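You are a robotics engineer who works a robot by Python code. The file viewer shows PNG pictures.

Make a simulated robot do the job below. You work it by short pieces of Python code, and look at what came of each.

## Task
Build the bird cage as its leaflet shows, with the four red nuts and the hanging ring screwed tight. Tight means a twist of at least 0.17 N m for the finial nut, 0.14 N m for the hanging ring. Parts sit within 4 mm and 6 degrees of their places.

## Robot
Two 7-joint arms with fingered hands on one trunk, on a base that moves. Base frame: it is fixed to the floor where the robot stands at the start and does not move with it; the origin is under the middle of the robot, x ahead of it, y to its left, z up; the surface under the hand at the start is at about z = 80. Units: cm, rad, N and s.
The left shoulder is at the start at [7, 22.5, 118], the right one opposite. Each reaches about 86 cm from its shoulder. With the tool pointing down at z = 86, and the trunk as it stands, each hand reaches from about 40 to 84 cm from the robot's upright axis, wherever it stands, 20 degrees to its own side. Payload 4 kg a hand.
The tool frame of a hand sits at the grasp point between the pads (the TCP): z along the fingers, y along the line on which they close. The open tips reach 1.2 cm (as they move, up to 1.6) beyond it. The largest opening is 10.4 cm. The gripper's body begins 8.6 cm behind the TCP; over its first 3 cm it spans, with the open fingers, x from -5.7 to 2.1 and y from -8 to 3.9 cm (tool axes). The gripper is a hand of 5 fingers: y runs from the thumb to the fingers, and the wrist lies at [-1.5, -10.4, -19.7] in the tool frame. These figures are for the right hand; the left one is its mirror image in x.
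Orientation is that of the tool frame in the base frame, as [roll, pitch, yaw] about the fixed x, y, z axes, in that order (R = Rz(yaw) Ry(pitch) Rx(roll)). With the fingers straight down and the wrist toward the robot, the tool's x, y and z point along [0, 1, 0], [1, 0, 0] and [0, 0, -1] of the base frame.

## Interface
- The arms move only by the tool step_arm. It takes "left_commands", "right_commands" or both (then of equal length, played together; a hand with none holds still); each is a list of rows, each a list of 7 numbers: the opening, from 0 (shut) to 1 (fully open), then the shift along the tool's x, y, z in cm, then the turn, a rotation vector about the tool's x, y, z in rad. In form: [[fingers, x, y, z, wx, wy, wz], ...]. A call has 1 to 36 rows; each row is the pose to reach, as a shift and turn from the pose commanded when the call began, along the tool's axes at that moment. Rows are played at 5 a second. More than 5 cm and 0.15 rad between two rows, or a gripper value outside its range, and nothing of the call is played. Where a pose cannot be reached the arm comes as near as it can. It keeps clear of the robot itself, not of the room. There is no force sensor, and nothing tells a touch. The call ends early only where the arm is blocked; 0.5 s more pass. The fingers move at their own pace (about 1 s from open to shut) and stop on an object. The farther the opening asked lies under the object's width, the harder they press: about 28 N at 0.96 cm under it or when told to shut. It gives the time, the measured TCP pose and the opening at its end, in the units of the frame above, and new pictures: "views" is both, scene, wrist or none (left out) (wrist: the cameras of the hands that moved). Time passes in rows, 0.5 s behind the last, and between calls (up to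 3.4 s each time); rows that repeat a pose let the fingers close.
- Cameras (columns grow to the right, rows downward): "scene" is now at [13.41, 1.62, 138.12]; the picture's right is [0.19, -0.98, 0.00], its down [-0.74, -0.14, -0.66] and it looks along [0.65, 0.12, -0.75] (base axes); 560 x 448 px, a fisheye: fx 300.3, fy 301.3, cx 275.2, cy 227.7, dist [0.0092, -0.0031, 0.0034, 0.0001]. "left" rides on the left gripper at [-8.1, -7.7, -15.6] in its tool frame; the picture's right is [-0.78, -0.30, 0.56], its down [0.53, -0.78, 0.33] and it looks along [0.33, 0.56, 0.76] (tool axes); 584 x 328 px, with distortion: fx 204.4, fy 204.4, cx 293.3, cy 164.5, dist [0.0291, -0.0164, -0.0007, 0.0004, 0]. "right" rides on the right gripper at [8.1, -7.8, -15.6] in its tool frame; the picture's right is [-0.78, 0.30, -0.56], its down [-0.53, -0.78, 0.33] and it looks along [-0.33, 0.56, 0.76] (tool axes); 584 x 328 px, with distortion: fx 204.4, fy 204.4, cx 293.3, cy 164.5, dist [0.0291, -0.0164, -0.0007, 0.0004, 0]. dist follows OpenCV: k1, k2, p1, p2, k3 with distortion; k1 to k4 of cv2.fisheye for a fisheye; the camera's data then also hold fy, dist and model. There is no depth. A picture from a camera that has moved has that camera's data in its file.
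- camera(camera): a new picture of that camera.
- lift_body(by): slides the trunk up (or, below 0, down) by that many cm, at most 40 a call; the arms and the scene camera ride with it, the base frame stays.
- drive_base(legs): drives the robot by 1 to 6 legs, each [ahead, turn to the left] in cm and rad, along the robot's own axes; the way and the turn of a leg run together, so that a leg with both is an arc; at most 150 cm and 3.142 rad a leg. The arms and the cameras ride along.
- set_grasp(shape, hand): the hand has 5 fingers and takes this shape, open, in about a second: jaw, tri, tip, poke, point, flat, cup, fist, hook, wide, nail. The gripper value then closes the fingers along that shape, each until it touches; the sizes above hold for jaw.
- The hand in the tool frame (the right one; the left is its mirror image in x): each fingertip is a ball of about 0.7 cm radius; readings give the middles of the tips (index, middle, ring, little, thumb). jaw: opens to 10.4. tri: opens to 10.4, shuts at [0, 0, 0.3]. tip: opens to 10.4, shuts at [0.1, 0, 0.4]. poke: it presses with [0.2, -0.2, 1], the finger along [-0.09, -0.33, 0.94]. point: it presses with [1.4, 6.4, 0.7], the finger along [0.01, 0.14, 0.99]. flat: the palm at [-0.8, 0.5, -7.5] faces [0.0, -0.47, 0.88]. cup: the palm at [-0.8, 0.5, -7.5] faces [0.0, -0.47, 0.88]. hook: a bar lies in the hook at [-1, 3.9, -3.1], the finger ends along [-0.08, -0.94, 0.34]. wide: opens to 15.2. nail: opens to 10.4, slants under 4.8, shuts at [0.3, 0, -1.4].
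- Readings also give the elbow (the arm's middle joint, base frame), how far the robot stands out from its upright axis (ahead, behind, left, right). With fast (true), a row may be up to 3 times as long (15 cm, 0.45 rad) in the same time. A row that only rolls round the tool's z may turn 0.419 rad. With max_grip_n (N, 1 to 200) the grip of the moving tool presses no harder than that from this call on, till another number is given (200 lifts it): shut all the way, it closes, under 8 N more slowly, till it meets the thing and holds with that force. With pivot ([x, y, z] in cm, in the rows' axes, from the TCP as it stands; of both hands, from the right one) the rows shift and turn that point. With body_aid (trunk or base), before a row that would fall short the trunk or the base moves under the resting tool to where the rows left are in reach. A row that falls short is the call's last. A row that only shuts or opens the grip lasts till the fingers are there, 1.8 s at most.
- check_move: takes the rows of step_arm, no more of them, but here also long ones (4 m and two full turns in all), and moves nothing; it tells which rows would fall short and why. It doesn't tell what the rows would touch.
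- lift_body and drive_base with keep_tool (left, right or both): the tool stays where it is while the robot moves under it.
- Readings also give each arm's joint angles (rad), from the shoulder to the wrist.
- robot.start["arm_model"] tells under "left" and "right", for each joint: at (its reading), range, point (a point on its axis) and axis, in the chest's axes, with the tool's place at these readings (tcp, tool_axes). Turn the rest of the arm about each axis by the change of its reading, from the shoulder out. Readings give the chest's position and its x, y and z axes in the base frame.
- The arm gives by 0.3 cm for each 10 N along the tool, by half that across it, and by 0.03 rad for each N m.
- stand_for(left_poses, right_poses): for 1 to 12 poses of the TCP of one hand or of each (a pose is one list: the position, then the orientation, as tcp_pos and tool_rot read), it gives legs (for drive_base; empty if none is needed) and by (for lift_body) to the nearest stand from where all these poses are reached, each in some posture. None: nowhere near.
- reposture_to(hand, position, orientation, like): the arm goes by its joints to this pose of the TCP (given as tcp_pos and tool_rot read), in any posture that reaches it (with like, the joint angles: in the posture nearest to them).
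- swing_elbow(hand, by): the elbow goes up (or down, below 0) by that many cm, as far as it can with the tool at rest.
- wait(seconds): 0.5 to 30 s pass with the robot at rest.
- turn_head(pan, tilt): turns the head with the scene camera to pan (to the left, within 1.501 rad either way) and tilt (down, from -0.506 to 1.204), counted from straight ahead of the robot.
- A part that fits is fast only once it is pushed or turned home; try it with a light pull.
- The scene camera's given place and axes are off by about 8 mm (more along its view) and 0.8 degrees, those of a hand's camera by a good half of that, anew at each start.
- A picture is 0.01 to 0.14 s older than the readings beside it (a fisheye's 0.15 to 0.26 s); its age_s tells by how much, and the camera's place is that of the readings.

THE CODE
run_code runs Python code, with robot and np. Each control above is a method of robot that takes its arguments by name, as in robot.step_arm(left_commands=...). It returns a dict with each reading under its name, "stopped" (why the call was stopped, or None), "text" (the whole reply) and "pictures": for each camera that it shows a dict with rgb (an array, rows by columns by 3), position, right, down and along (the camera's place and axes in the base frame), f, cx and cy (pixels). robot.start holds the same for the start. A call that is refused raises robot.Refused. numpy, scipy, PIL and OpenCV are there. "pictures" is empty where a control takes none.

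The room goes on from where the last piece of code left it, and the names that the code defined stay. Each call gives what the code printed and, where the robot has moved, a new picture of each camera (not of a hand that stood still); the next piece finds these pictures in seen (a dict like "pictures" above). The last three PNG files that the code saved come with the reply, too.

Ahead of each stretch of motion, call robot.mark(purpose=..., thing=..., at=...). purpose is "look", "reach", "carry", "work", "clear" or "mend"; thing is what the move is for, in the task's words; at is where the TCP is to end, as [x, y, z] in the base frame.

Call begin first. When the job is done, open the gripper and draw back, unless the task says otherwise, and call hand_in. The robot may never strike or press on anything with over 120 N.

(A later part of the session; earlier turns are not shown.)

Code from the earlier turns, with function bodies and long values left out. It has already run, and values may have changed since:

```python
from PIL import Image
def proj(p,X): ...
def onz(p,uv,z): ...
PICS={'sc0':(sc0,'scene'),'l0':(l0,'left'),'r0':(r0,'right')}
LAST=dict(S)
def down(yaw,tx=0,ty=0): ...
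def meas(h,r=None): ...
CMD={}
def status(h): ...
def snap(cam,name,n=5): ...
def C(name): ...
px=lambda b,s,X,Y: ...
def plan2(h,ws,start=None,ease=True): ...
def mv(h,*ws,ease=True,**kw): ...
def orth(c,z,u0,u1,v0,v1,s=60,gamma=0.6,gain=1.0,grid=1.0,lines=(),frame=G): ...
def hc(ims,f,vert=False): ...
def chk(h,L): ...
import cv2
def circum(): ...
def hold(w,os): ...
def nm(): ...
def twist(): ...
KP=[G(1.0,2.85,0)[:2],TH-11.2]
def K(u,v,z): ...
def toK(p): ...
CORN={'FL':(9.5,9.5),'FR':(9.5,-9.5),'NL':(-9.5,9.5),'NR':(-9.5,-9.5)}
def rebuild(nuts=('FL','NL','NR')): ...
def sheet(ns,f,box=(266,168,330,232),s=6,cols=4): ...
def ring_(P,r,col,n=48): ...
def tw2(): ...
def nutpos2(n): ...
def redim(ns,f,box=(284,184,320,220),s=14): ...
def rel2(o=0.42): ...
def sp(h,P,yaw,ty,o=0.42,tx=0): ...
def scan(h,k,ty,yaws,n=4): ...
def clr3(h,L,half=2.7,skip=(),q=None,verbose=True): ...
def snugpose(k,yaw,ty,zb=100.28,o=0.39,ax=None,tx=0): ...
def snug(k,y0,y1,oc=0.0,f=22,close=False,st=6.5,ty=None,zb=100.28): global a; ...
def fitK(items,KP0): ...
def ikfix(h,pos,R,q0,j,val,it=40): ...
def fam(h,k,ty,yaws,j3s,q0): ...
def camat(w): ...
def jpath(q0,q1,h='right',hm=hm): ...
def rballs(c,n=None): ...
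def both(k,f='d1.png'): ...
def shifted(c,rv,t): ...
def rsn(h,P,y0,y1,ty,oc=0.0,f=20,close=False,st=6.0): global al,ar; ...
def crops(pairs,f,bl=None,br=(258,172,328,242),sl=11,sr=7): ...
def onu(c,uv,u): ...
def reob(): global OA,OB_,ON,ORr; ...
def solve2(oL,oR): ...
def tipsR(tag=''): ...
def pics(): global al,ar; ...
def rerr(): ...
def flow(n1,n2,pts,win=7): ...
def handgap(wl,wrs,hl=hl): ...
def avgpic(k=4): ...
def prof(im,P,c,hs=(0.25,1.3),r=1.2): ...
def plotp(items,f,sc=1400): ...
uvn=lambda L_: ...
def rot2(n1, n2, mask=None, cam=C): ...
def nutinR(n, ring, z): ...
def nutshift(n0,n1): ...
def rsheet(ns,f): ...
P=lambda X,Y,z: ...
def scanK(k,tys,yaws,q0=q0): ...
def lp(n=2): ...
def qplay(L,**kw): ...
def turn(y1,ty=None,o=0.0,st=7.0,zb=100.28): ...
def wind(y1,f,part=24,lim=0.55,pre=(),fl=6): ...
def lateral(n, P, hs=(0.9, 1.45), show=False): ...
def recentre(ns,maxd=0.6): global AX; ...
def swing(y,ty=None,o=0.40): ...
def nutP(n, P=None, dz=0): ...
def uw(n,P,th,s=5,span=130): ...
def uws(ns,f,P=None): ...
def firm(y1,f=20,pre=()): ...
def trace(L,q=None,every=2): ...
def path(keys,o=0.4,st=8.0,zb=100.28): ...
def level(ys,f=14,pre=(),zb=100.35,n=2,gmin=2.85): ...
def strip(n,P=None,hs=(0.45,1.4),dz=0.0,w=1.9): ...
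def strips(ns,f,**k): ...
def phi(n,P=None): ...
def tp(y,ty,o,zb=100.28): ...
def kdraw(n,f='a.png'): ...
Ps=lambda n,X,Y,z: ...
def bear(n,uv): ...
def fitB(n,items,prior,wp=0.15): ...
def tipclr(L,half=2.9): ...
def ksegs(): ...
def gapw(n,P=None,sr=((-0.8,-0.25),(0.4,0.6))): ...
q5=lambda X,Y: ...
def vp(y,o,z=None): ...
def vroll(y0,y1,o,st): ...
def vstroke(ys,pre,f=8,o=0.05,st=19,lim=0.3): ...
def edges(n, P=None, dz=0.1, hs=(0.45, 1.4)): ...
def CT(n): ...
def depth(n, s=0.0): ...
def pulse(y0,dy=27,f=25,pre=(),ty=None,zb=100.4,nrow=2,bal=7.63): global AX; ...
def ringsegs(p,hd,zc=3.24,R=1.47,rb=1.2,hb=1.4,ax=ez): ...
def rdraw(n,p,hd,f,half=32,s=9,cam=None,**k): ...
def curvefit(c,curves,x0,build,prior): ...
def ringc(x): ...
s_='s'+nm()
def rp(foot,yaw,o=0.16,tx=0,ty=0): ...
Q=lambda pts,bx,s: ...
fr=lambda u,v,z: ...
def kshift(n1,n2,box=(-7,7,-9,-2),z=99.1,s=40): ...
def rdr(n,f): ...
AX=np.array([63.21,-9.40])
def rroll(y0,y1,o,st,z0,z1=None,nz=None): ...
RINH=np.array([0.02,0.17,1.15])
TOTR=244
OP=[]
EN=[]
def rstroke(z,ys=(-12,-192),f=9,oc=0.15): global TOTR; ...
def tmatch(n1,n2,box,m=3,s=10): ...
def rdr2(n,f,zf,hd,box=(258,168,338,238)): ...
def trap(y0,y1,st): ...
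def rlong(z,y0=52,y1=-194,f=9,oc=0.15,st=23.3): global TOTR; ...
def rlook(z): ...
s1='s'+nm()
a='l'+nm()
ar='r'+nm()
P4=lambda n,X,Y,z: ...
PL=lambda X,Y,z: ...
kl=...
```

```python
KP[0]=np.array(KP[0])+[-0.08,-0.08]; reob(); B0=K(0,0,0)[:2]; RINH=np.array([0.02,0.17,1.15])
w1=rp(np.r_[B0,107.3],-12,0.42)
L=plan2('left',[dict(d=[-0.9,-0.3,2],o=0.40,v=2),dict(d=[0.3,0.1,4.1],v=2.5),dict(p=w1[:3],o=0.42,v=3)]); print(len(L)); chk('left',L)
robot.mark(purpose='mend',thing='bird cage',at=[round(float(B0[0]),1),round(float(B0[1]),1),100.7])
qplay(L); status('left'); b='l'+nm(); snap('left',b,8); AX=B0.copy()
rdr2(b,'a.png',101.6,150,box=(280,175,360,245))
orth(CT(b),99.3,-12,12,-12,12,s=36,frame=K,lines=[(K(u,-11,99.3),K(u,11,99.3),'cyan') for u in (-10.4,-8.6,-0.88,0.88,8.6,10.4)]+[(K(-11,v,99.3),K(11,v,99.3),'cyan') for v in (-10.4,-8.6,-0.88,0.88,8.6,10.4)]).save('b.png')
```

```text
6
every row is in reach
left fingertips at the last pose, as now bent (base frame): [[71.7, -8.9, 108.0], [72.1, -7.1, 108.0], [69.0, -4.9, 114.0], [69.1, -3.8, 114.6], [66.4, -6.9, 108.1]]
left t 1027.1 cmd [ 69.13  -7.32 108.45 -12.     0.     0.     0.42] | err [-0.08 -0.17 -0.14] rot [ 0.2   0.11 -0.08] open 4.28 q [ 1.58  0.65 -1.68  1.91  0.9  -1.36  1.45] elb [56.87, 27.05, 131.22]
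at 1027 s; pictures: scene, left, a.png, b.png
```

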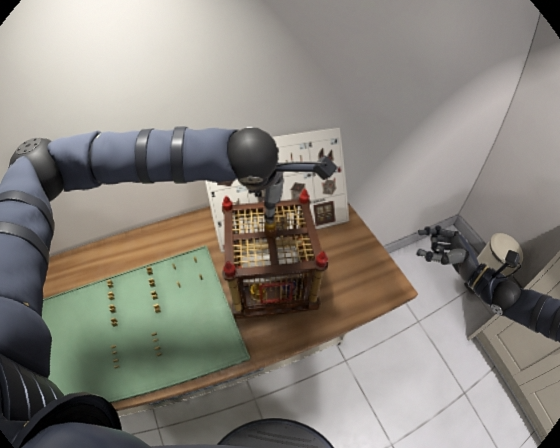

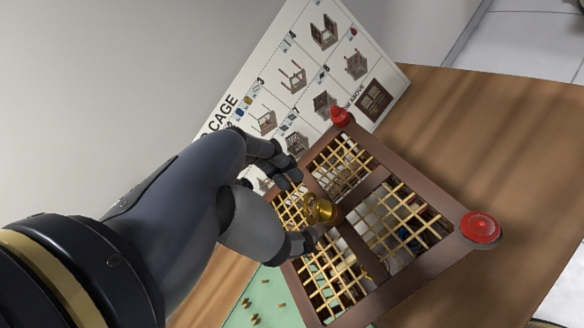

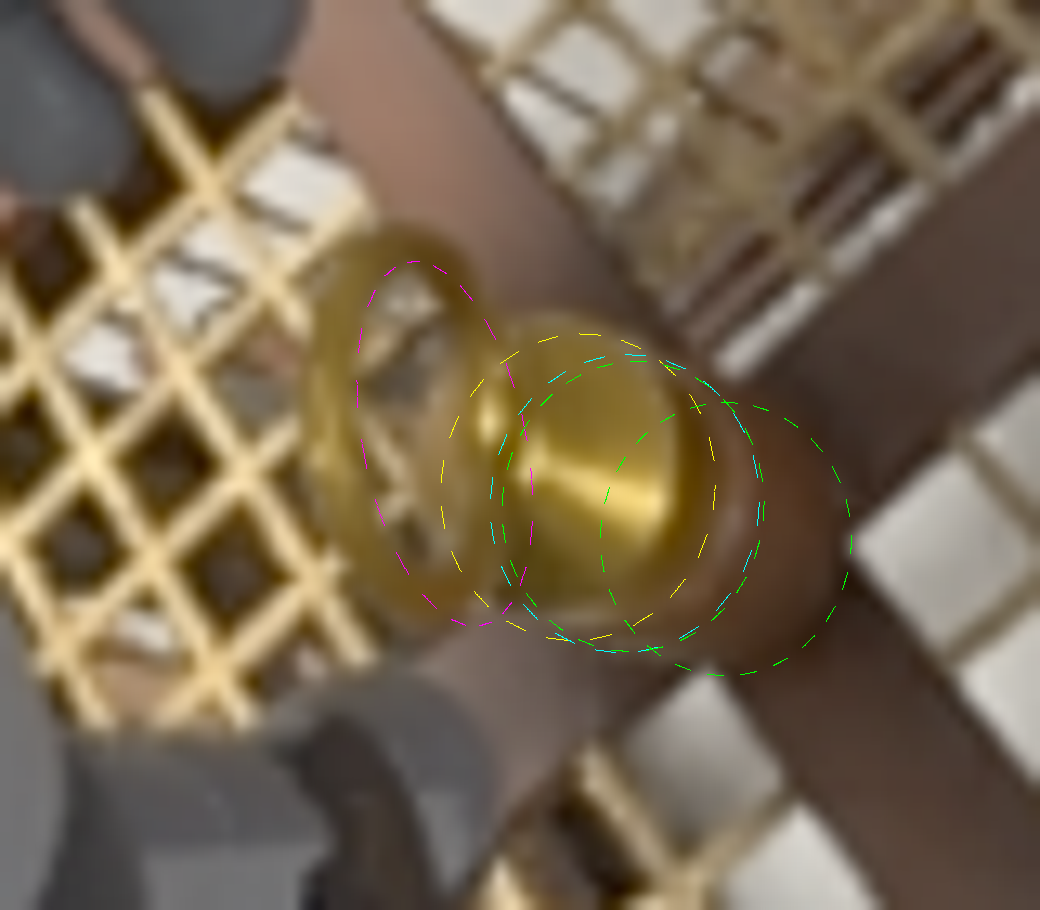

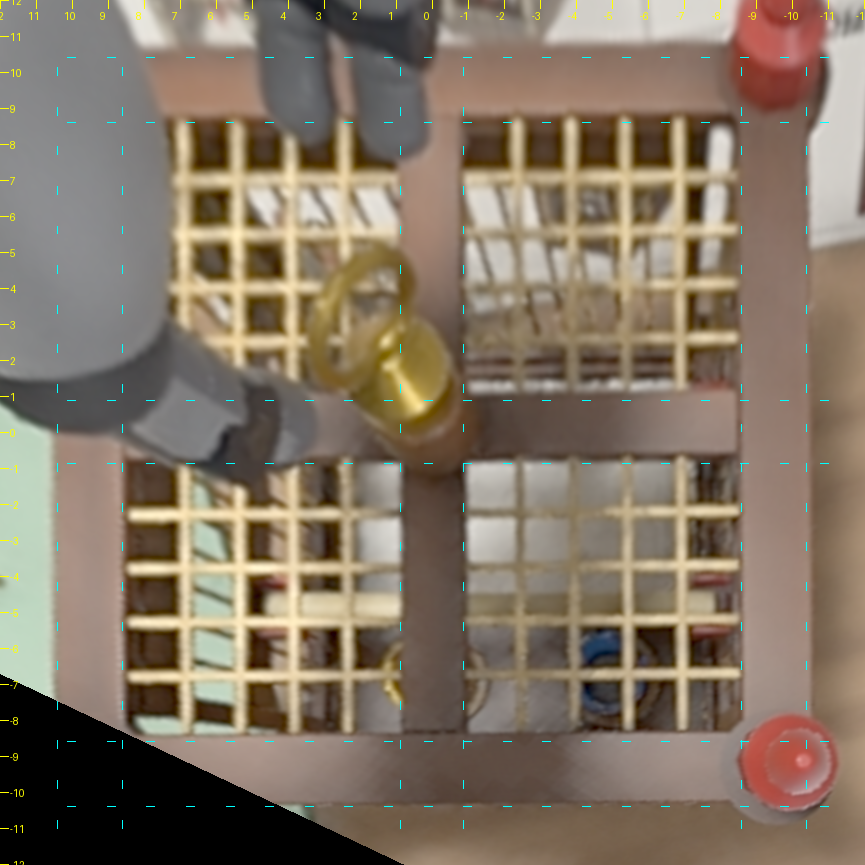

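```python
import inspect
a=nm(); snap('scene','s'+a,5); snap('left','l'+a,5)
Image.fromarray(C('s'+a)['rgb'].astype(np.uint8)).resize((1120,896),Image.BICUBIC).save('a.png')
Image.fromarray(C('l'+a)['rgb'].astype(np.uint8)).resize((1168,656),Image.BICUBIC).save('b.png')
print(a)
```

```text
407
at 1027 s; pictures: a.png, b.png
```

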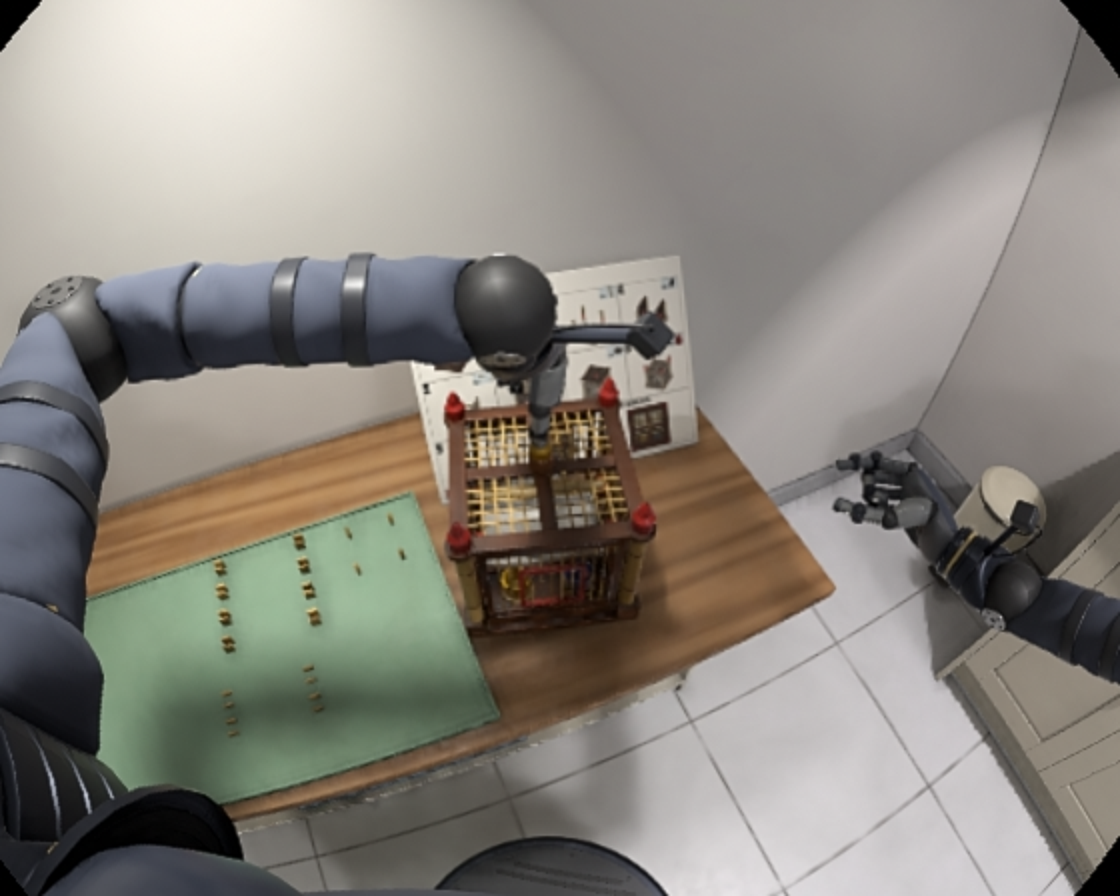

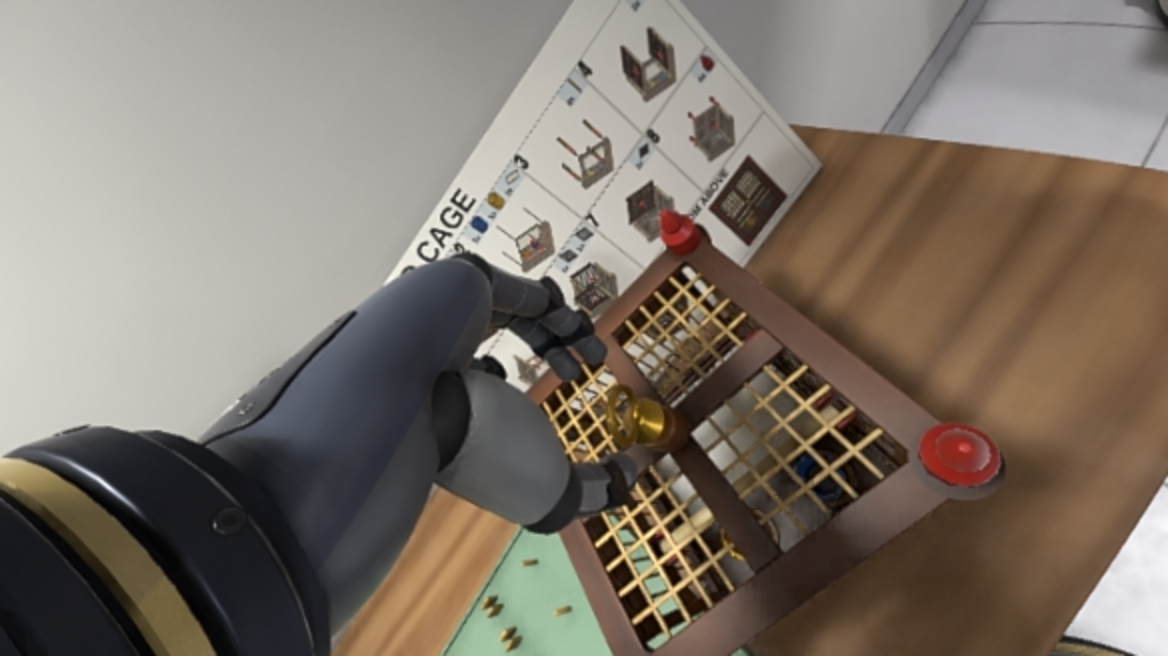

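```python
print(LAST['left_fingertips'],LAST['left_opening'],LAST['left_joint angles'])
print(OP,EN,TOTR)
AX=K(0.2,0,0)[:2].copy(); print(AX)
def ringbox(n,half=34,z=103):
    uv=proj(CT(n),np.r_[AX,z][None])[0].round().astype(int); return (uv[0]-half,uv[1]-half,uv[0]+half,uv[1]+half)
rdr2('l407','a.png',101.7,150,box=ringbox('l407'))
sheet([OP[0],OP[-1]]+EN[-6:],'b.png',box=(266,160,346,240),s=5,cols=4)
```

```text
[[-0.88, 2.94, 0.41], [0.87, 2.92, 0.48], [2.53, -0.75, -5.63], [3.56, -0.84, -6.3], [-0.02, -2.98, 0.37]] 4.28 [1.585, 0.651, -1.681, 1.909, 0.904, -1.363, 1.454]
['l389', 'l391', 'l393', 'l398', 'l402'] ['l390', 'l392', 'l394', 'l395', 'l396', 'l397', 'l399', 'l400', 'l401'] 2260
[69.5  -7.33]
at 1027 s; pictures: a.png, b.png
```

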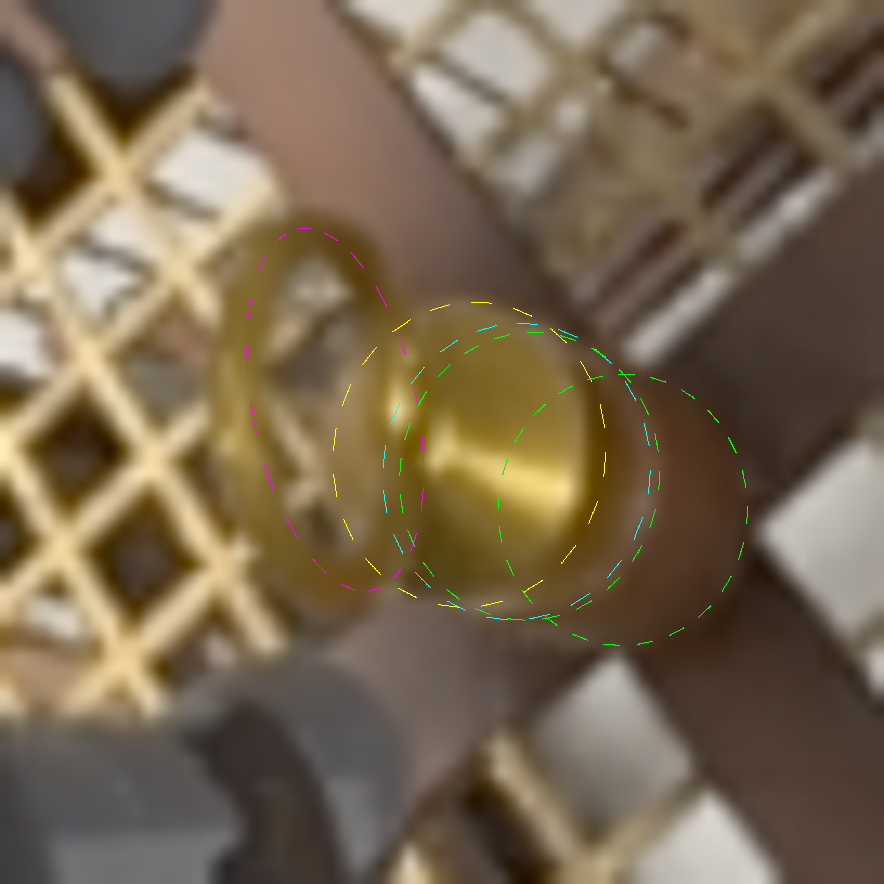

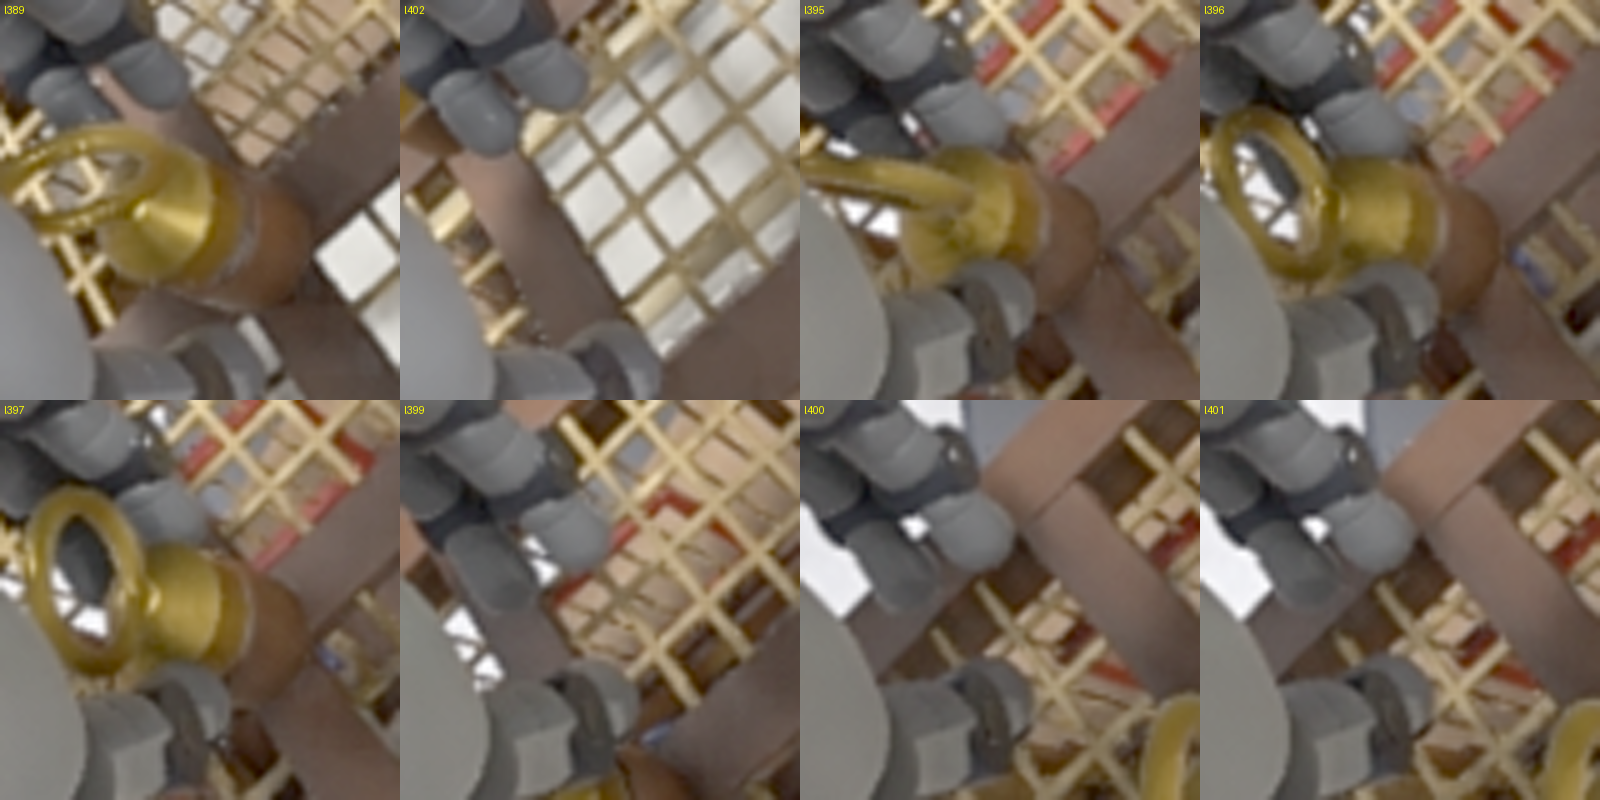

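```python
sheet(['l389','l391','l393','l398'],'a.png',box=(266,160,346,240),s=9,cols=2)
for n in ['l389','l391','l393','l398','l397','l399']:
    c=CT(n); print(n,np.round(c['position'],2))
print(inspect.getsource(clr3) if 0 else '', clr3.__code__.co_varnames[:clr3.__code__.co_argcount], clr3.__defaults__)
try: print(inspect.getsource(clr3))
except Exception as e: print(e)
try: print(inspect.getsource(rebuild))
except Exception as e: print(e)
```

```text
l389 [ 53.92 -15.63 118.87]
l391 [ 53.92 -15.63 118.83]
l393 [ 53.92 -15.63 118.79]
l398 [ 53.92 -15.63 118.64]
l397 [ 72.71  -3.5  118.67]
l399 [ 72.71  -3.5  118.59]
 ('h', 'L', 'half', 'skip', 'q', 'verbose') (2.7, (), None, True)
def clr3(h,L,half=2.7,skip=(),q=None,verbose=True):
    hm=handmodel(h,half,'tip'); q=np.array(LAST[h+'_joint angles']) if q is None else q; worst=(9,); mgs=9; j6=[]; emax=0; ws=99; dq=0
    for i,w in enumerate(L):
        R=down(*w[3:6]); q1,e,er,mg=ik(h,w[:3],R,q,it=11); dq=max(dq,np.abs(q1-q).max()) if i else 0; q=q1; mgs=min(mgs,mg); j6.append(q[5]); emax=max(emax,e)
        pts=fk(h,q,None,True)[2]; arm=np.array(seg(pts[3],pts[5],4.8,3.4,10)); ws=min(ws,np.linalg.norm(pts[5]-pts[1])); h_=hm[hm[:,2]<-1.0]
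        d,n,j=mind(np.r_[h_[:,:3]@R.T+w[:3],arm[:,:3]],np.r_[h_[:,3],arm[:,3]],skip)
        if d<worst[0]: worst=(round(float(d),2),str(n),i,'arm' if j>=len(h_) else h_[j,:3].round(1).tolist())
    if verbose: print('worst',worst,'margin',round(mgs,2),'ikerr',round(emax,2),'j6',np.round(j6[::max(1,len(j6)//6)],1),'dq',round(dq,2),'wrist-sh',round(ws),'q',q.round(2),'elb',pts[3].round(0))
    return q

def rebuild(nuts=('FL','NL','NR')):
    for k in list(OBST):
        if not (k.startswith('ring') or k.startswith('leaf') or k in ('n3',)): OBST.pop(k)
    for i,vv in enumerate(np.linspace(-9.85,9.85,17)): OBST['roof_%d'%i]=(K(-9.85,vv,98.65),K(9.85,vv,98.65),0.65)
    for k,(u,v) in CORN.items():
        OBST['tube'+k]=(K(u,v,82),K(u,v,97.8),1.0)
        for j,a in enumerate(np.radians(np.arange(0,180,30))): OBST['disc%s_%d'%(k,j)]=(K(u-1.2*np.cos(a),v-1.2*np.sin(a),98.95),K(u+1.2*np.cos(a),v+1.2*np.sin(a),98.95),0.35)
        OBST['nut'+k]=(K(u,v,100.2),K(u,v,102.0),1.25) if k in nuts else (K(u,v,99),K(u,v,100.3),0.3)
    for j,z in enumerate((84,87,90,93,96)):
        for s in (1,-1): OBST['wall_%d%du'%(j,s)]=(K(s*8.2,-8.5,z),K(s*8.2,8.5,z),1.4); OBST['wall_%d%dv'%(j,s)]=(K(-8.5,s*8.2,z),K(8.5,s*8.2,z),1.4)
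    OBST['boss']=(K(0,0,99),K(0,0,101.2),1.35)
at 1027 s; pictures: a.png
```

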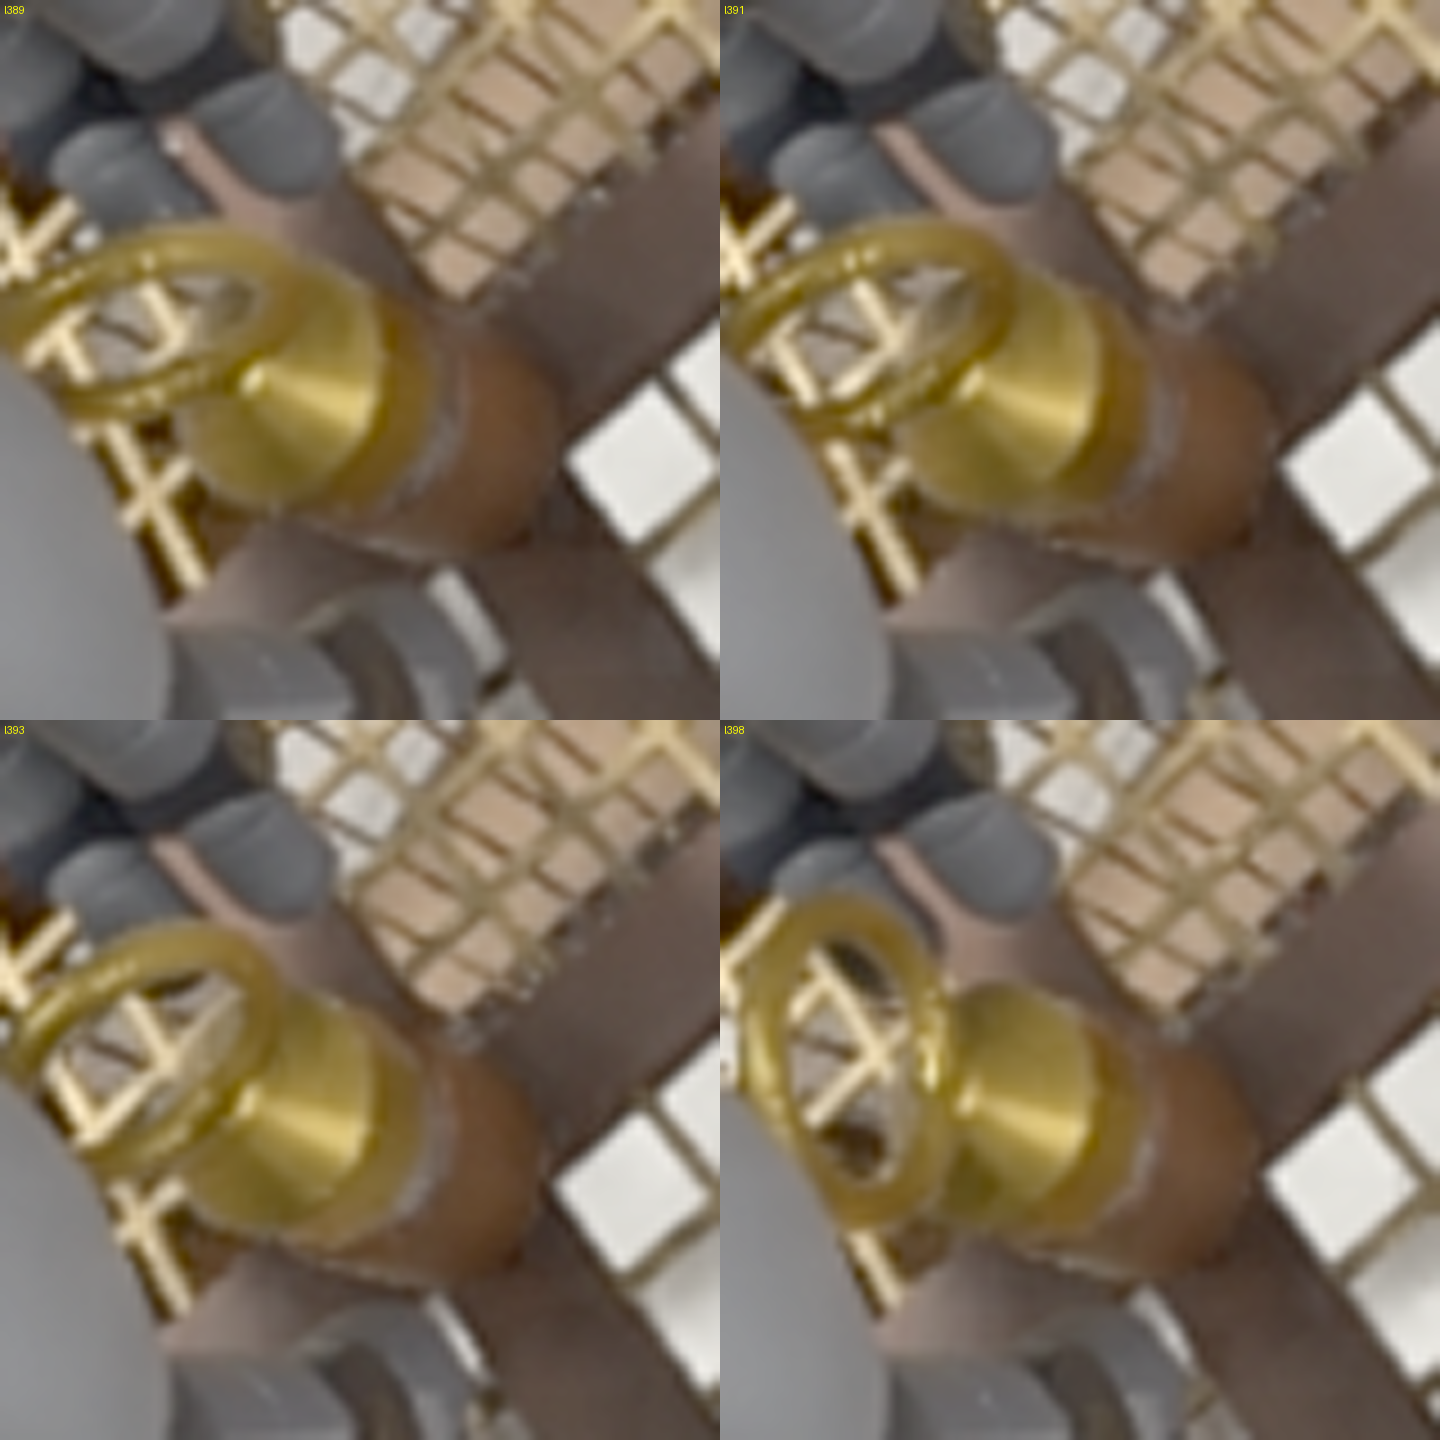

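```python
robot.mark(purpose='mend',thing='bird cage (grip its roof boss to set it back)',at=[float(AX[0]),float(AX[1]),100.8])
mv('left',dict(p=rp(np.r_[AX,101.75],-12)[:3],o=0.42,v=2.2))
a='l'+nm(); snap('left',a,8); print(a,CT(a)['position'],LAST['left_fingertips'])
print(tmatch('l398',a,(299,200,311,212),m=6),tmatch('l398',a,(320,200,336,222),m=6),tmatch('l398',a,(296,194,324,218),m=6))
sheet(['l398',a],'a.png',box=(266,160,346,240),s=9,cols=2)
```

```text
left t 1028.2 cmd [ 69.33  -7.32 102.9  -12.     0.     0.     0.42] | err [-0.01 -0.1  -0.14] rot [ 0.18 -0.   -0.08] open 4.28 q [ 1.5   0.64 -1.74  1.87  0.79 -1.29  1.5 ] elb [56.98, 26.51, 128.45]
l408 [ 60.21 -13.57 118.64] [[-0.88, 2.94, 0.41], [0.87, 2.92, 0.48], [2.53, -0.75, -5.63], [3.56, -0.84, -6.3], [-0.02, -2.98, 0.37]]
[0.2  0.5  0.99] [0.4 0.4 1. ] [0.2  0.5  0.99]
at 1028 s; pictures: scene, left, a.png
```

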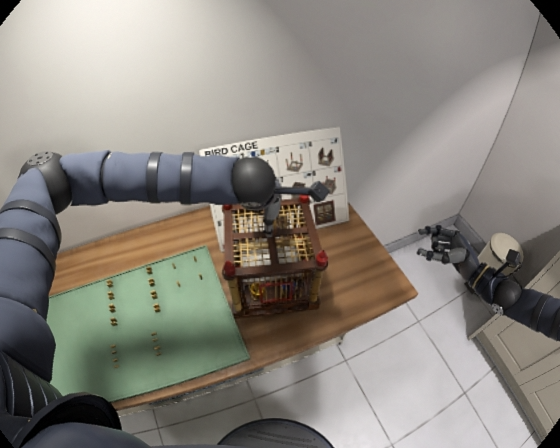

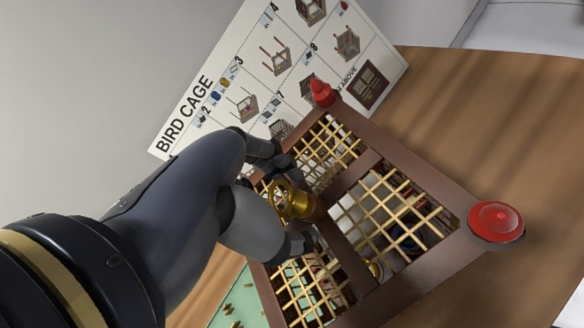

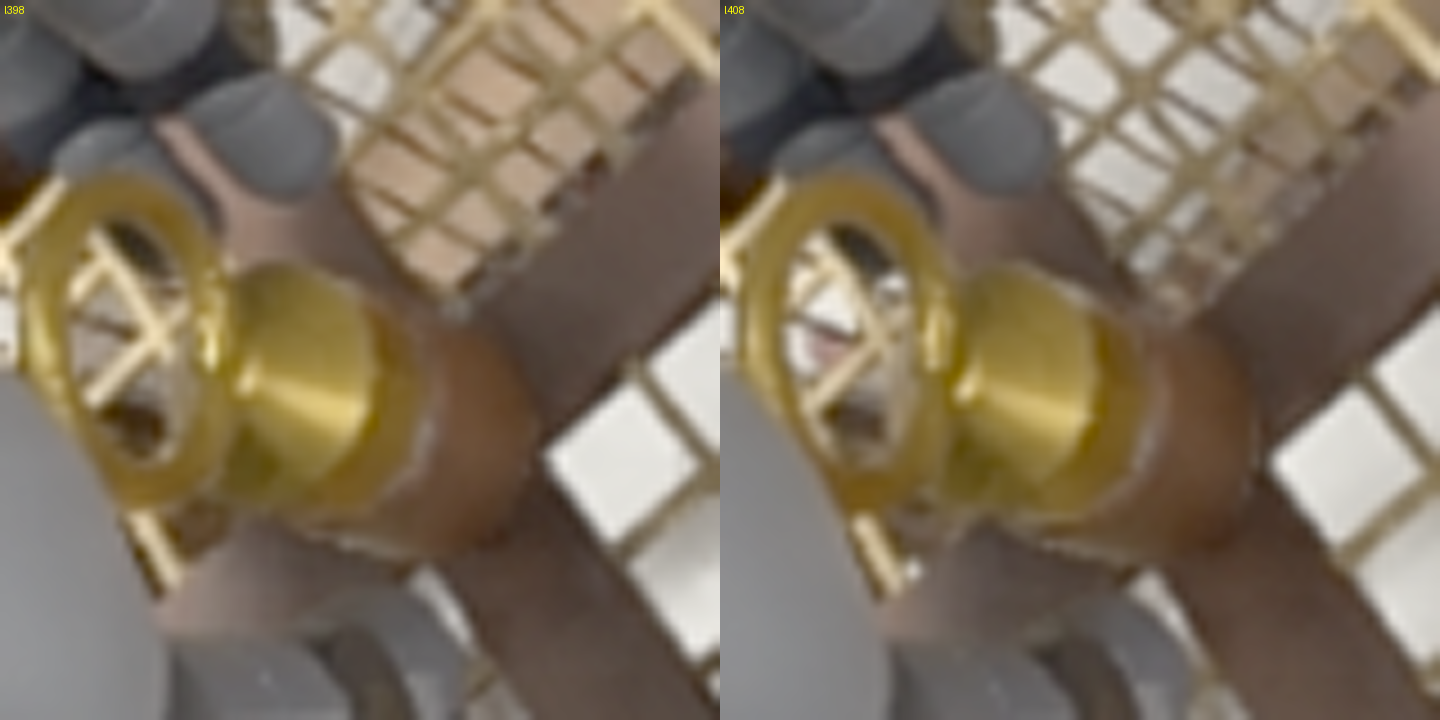

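```python
sheet(['l397','l396','l408'],'a.png',box=(230,130,350,260),s=5,cols=3)
```

```text
at 1028 s; pictures: a.png
```

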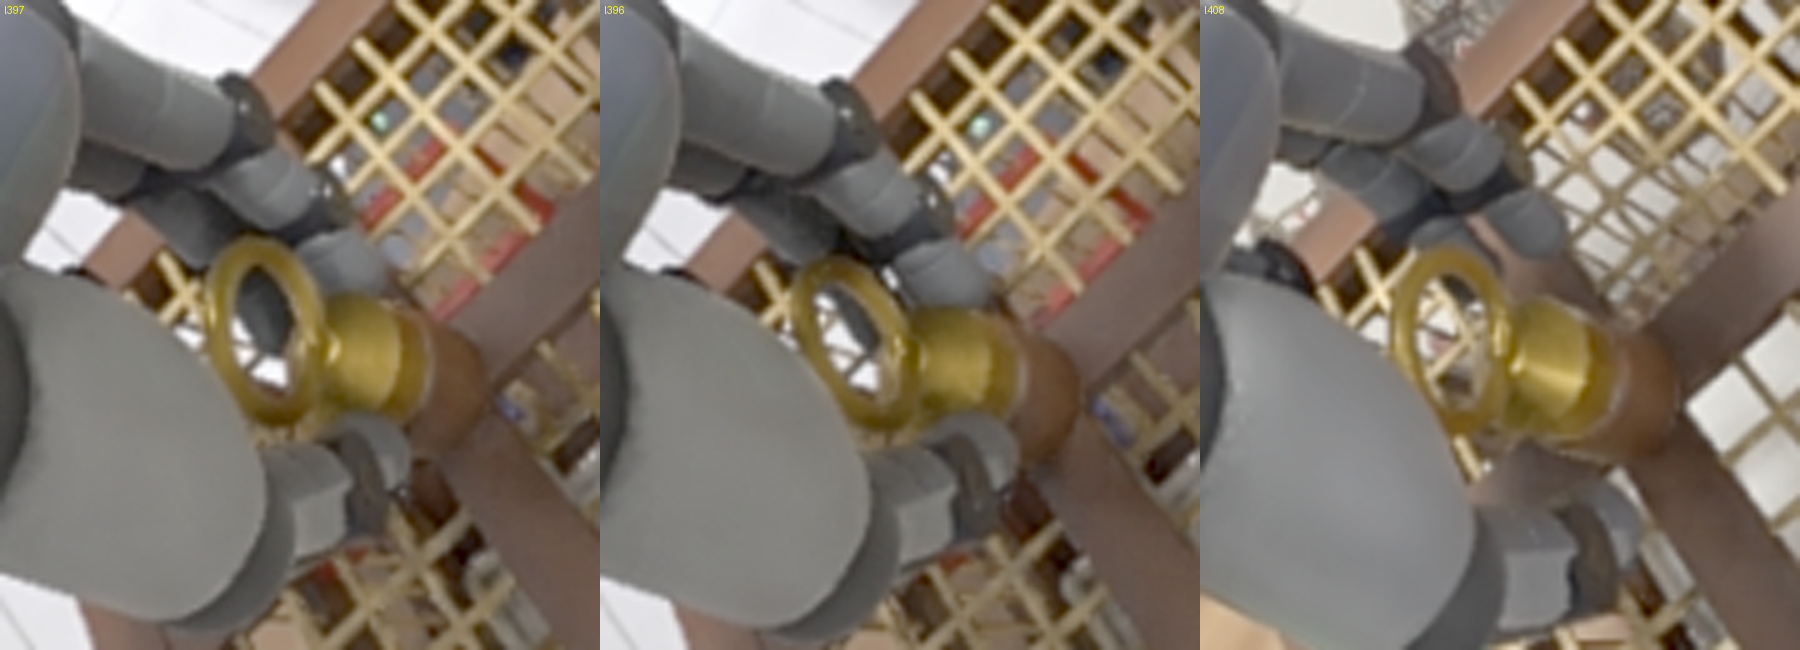

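```python
zb=100.95-1.15
L=[rp(np.r_[AX,100.6],-12,0.42),rp(np.r_[AX,zb],-12,0.38),rp(np.r_[AX,zb],-12,0.28),rp(np.r_[AX,zb],-12,0.12)]
qplay(L,max_grip_n=14); status('left')
a='l'+nm(); snap('left',a,5); print(a,LAST['left_fingertips'],circum(),twist()); PZ0=meas('left')[0].copy(); print(PZ0)
snap('scene','s'+a[1:],5)
sheet(['l397',a],'a.png',box=(256,150,346,240),s=8,cols=2)
```

```text
left t 1030.4 cmd [ 69.33  -7.32 100.95 -12.     0.     0.     0.12] | err [ 0.08 -0.26  0.39] rot [ 0.15 -0.42  0.04] open 1.78 q [ 1.47  0.63 -1.76  1.85  0.74 -1.26  1.52] elb [56.78, 26.47, 127.97]
l409 [[-0.86, 1.5, 0.42], [0.85, 1.66, 0.33], [2.53, -0.75, -5.63], [3.56, -0.84, -6.3], [-0.03, -1.73, 0.31]] (array([0.14, 0.04]), 1.77, [[-0.86, 1.5, 0.42], [0.85, 1.66, 0.33], [-0.03, -1.73, 0.31]]) 0.02
[ 69.41  -7.58 101.34]
at 1030 s; pictures: scene, left, a.png
```

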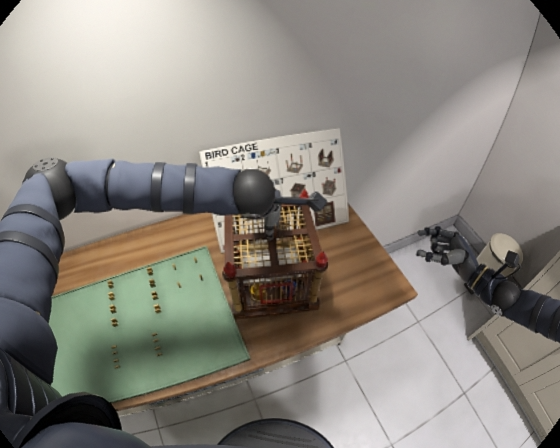

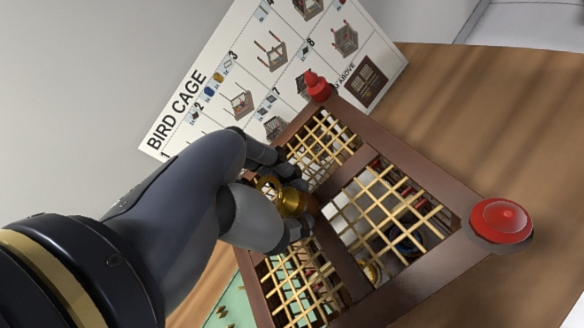

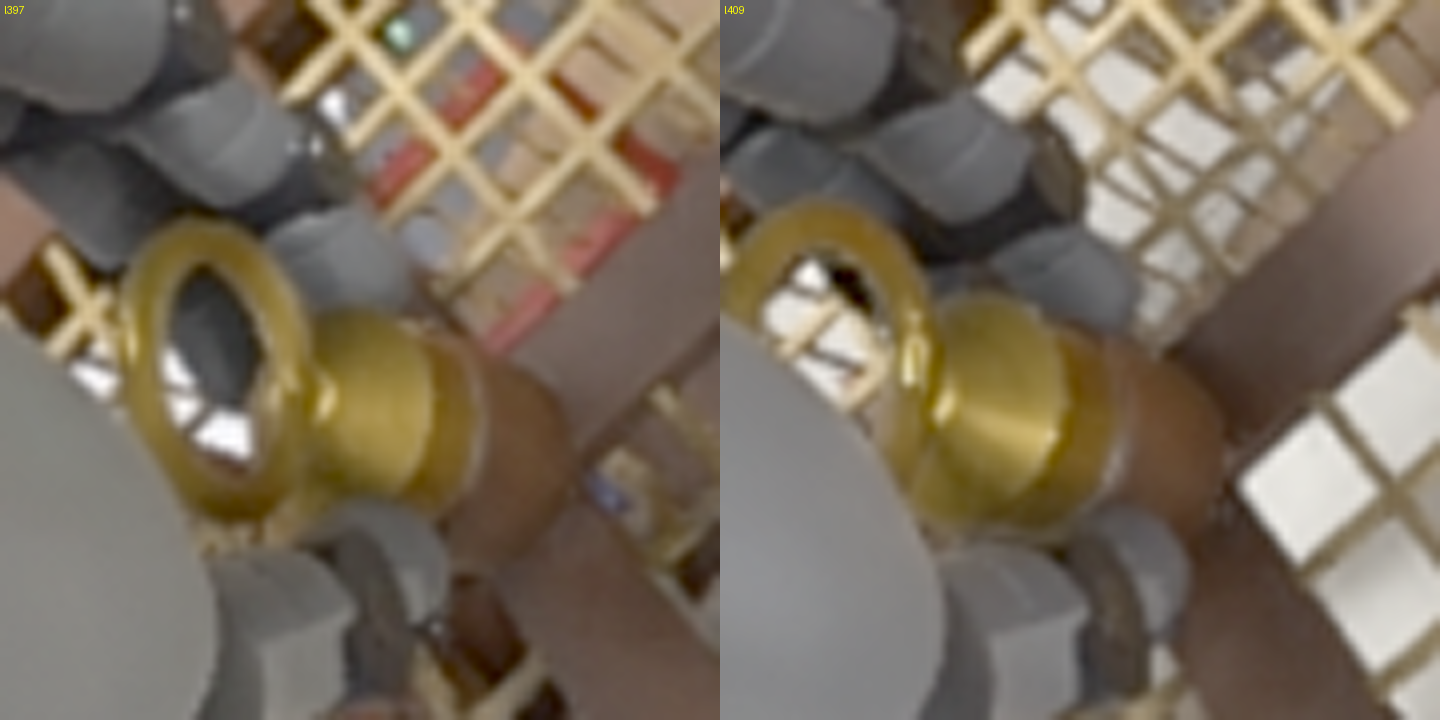

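```python
robot.mark(purpose='mend',thing='bird cage (lift it and set it back where it stood)',at=[64.3,-11.8,101.6])
w=CMD['left'].copy()
L=[np.r_[w[:3]+[dx,0,dz],w[3:6],0.12] for dx,dz in((0,0.5),(0,1.0),(-0.05,1.6),(-0.15,2.1))]
qplay(L,max_grip_n=15); status('left')
a='l'+nm(); snap('left',a,5); print(a,LAST['left_fingertips'],circum()[:2],twist()); print(meas('left')[0]-PZ0)
snap('scene','s'+a[1:],5)
print('boss',tmatch('l409',a,(300,196,324,222),m=6),'NR nut',tmatch('l409',a,(475,200,528,240),m=12),'FR nut',tmatch('l409',a,(303,70,332,102),m=12))
sheet(['l409',a],'a.png',box=(256,150,346,240),s=8,cols=2)
sheet(['s409','s'+a[1:]],'b.png',box=(205,180,355,330),s=5,cols=2)
```

```text
left t 1031.7 cmd [ 69.18  -7.32 103.05 -12.     0.     0.     0.12] | err [ 0.2  -0.51 -0.24] rot [ 0.08 -0.17 -0.02] open 1.06 q [ 1.49  0.63 -1.74  1.87  0.78 -1.29  1.51] elb [56.82, 26.43, 128.73]
l410 [[-0.85, 0.84, 0.3], [0.88, 1.21, 0.49], [2.53, -0.54, -6.39], [3.69, -0.54, -6.85], [-0.67, -0.29, -0.07]] (array([0.14, 0.42]), 1.08) 0.69
[-0.03 -0.25  1.47]
boss [1.3  6.   0.59] NR nut [-12.     6.8    0.45] FR nut [ 1.5  12.    0.69]
at 1032 s; pictures: scene, left, a.png, b.png
```

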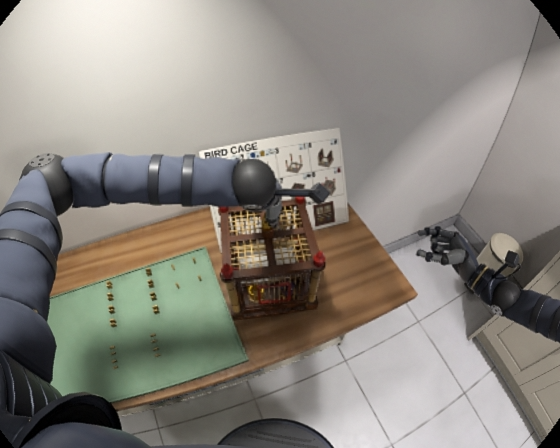

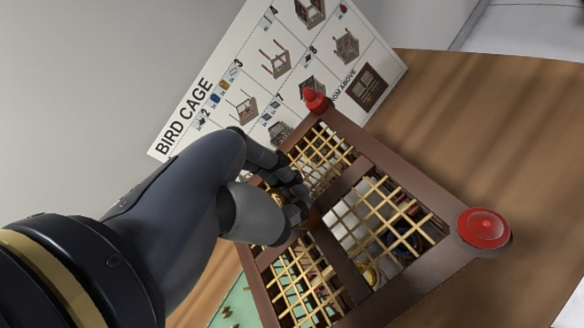

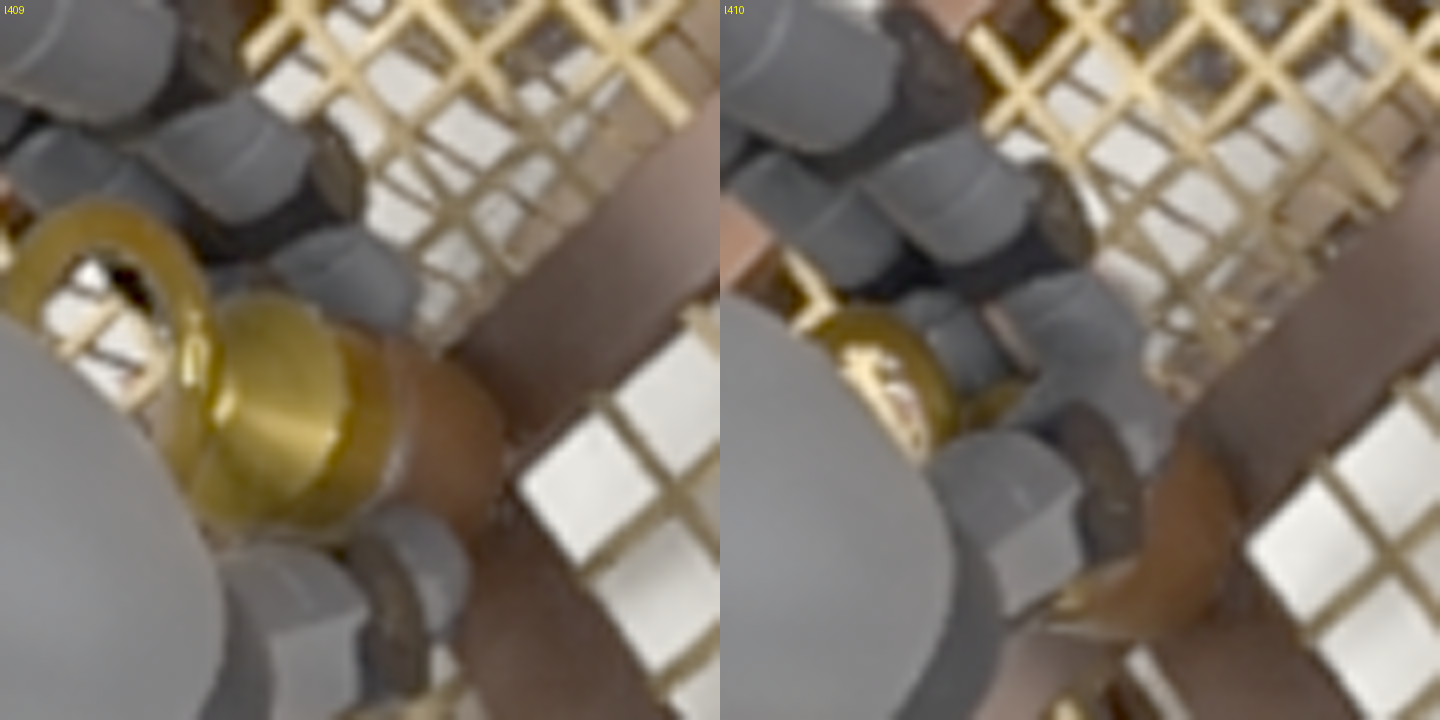

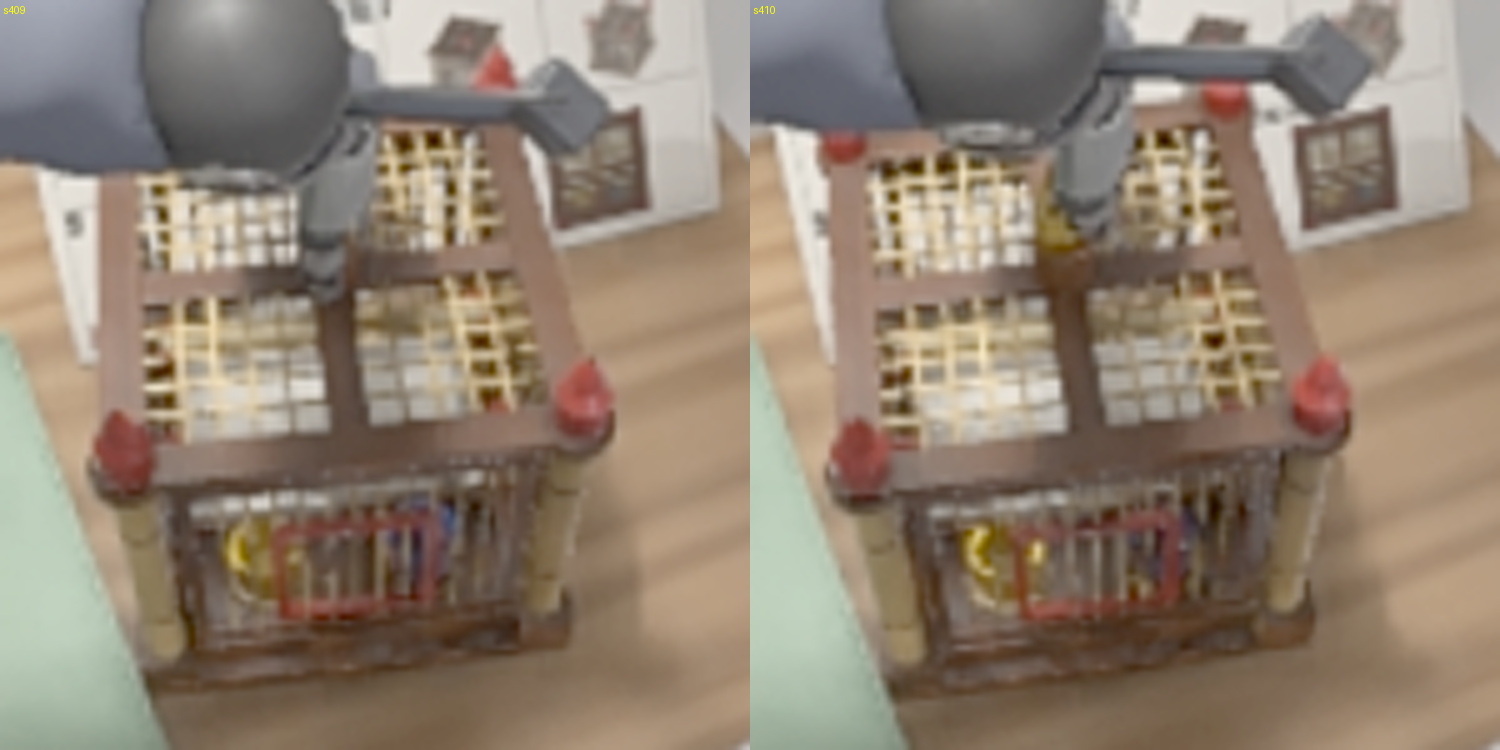

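```python
robot.mark(purpose='mend',thing='bird cage (let go of the slipped grip on the boss)',at=[69.2,-7.3,103.0])
qplay(hold(CMD['left'],[0.44])); status('left')
a='l'+nm(); snap('left',a,8); snap('scene','s'+a[1:],5); print(a,CT(a)['position'],LAST['left_fingertips'])
print(tmatch('l408',a,(299,200,311,212),m=14),tmatch('l408',a,(320,200,336,222),m=14),tmatch('l408',a,(296,194,324,218),m=14))
sheet(['l408',a],'a.png',box=(256,150,346,240),s=8,cols=2)
sheet(['s407','s'+a[1:]],'b.png',box=(205,180,355,330),s=5,cols=2)
```

```text
left t 1033.0 cmd [ 69.18  -7.32 103.05 -12.     0.     0.     0.44] | err [ 0.04 -0.22 -0.1 ] rot [ 0.19 -0.19  0.09] open 4.5 q [ 1.49  0.64 -1.74  1.87  0.78 -1.29  1.5 ] elb [56.72, 26.6, 128.71]
l411 [ 60.06 -13.57 118.79] [[-0.9, 3.06, 0.4], [0.89, 3.01, 0.36], [2.53, -0.69, -5.5], [3.61, -0.77, -6.24], [0.02, -3.11, 0.28]]
[-3.8   3.4   0.99] [-3.7  2.5  1. ] [-3.9   3.4   0.98]
at 1033 s; pictures: scene, left, a.png, b.png
```

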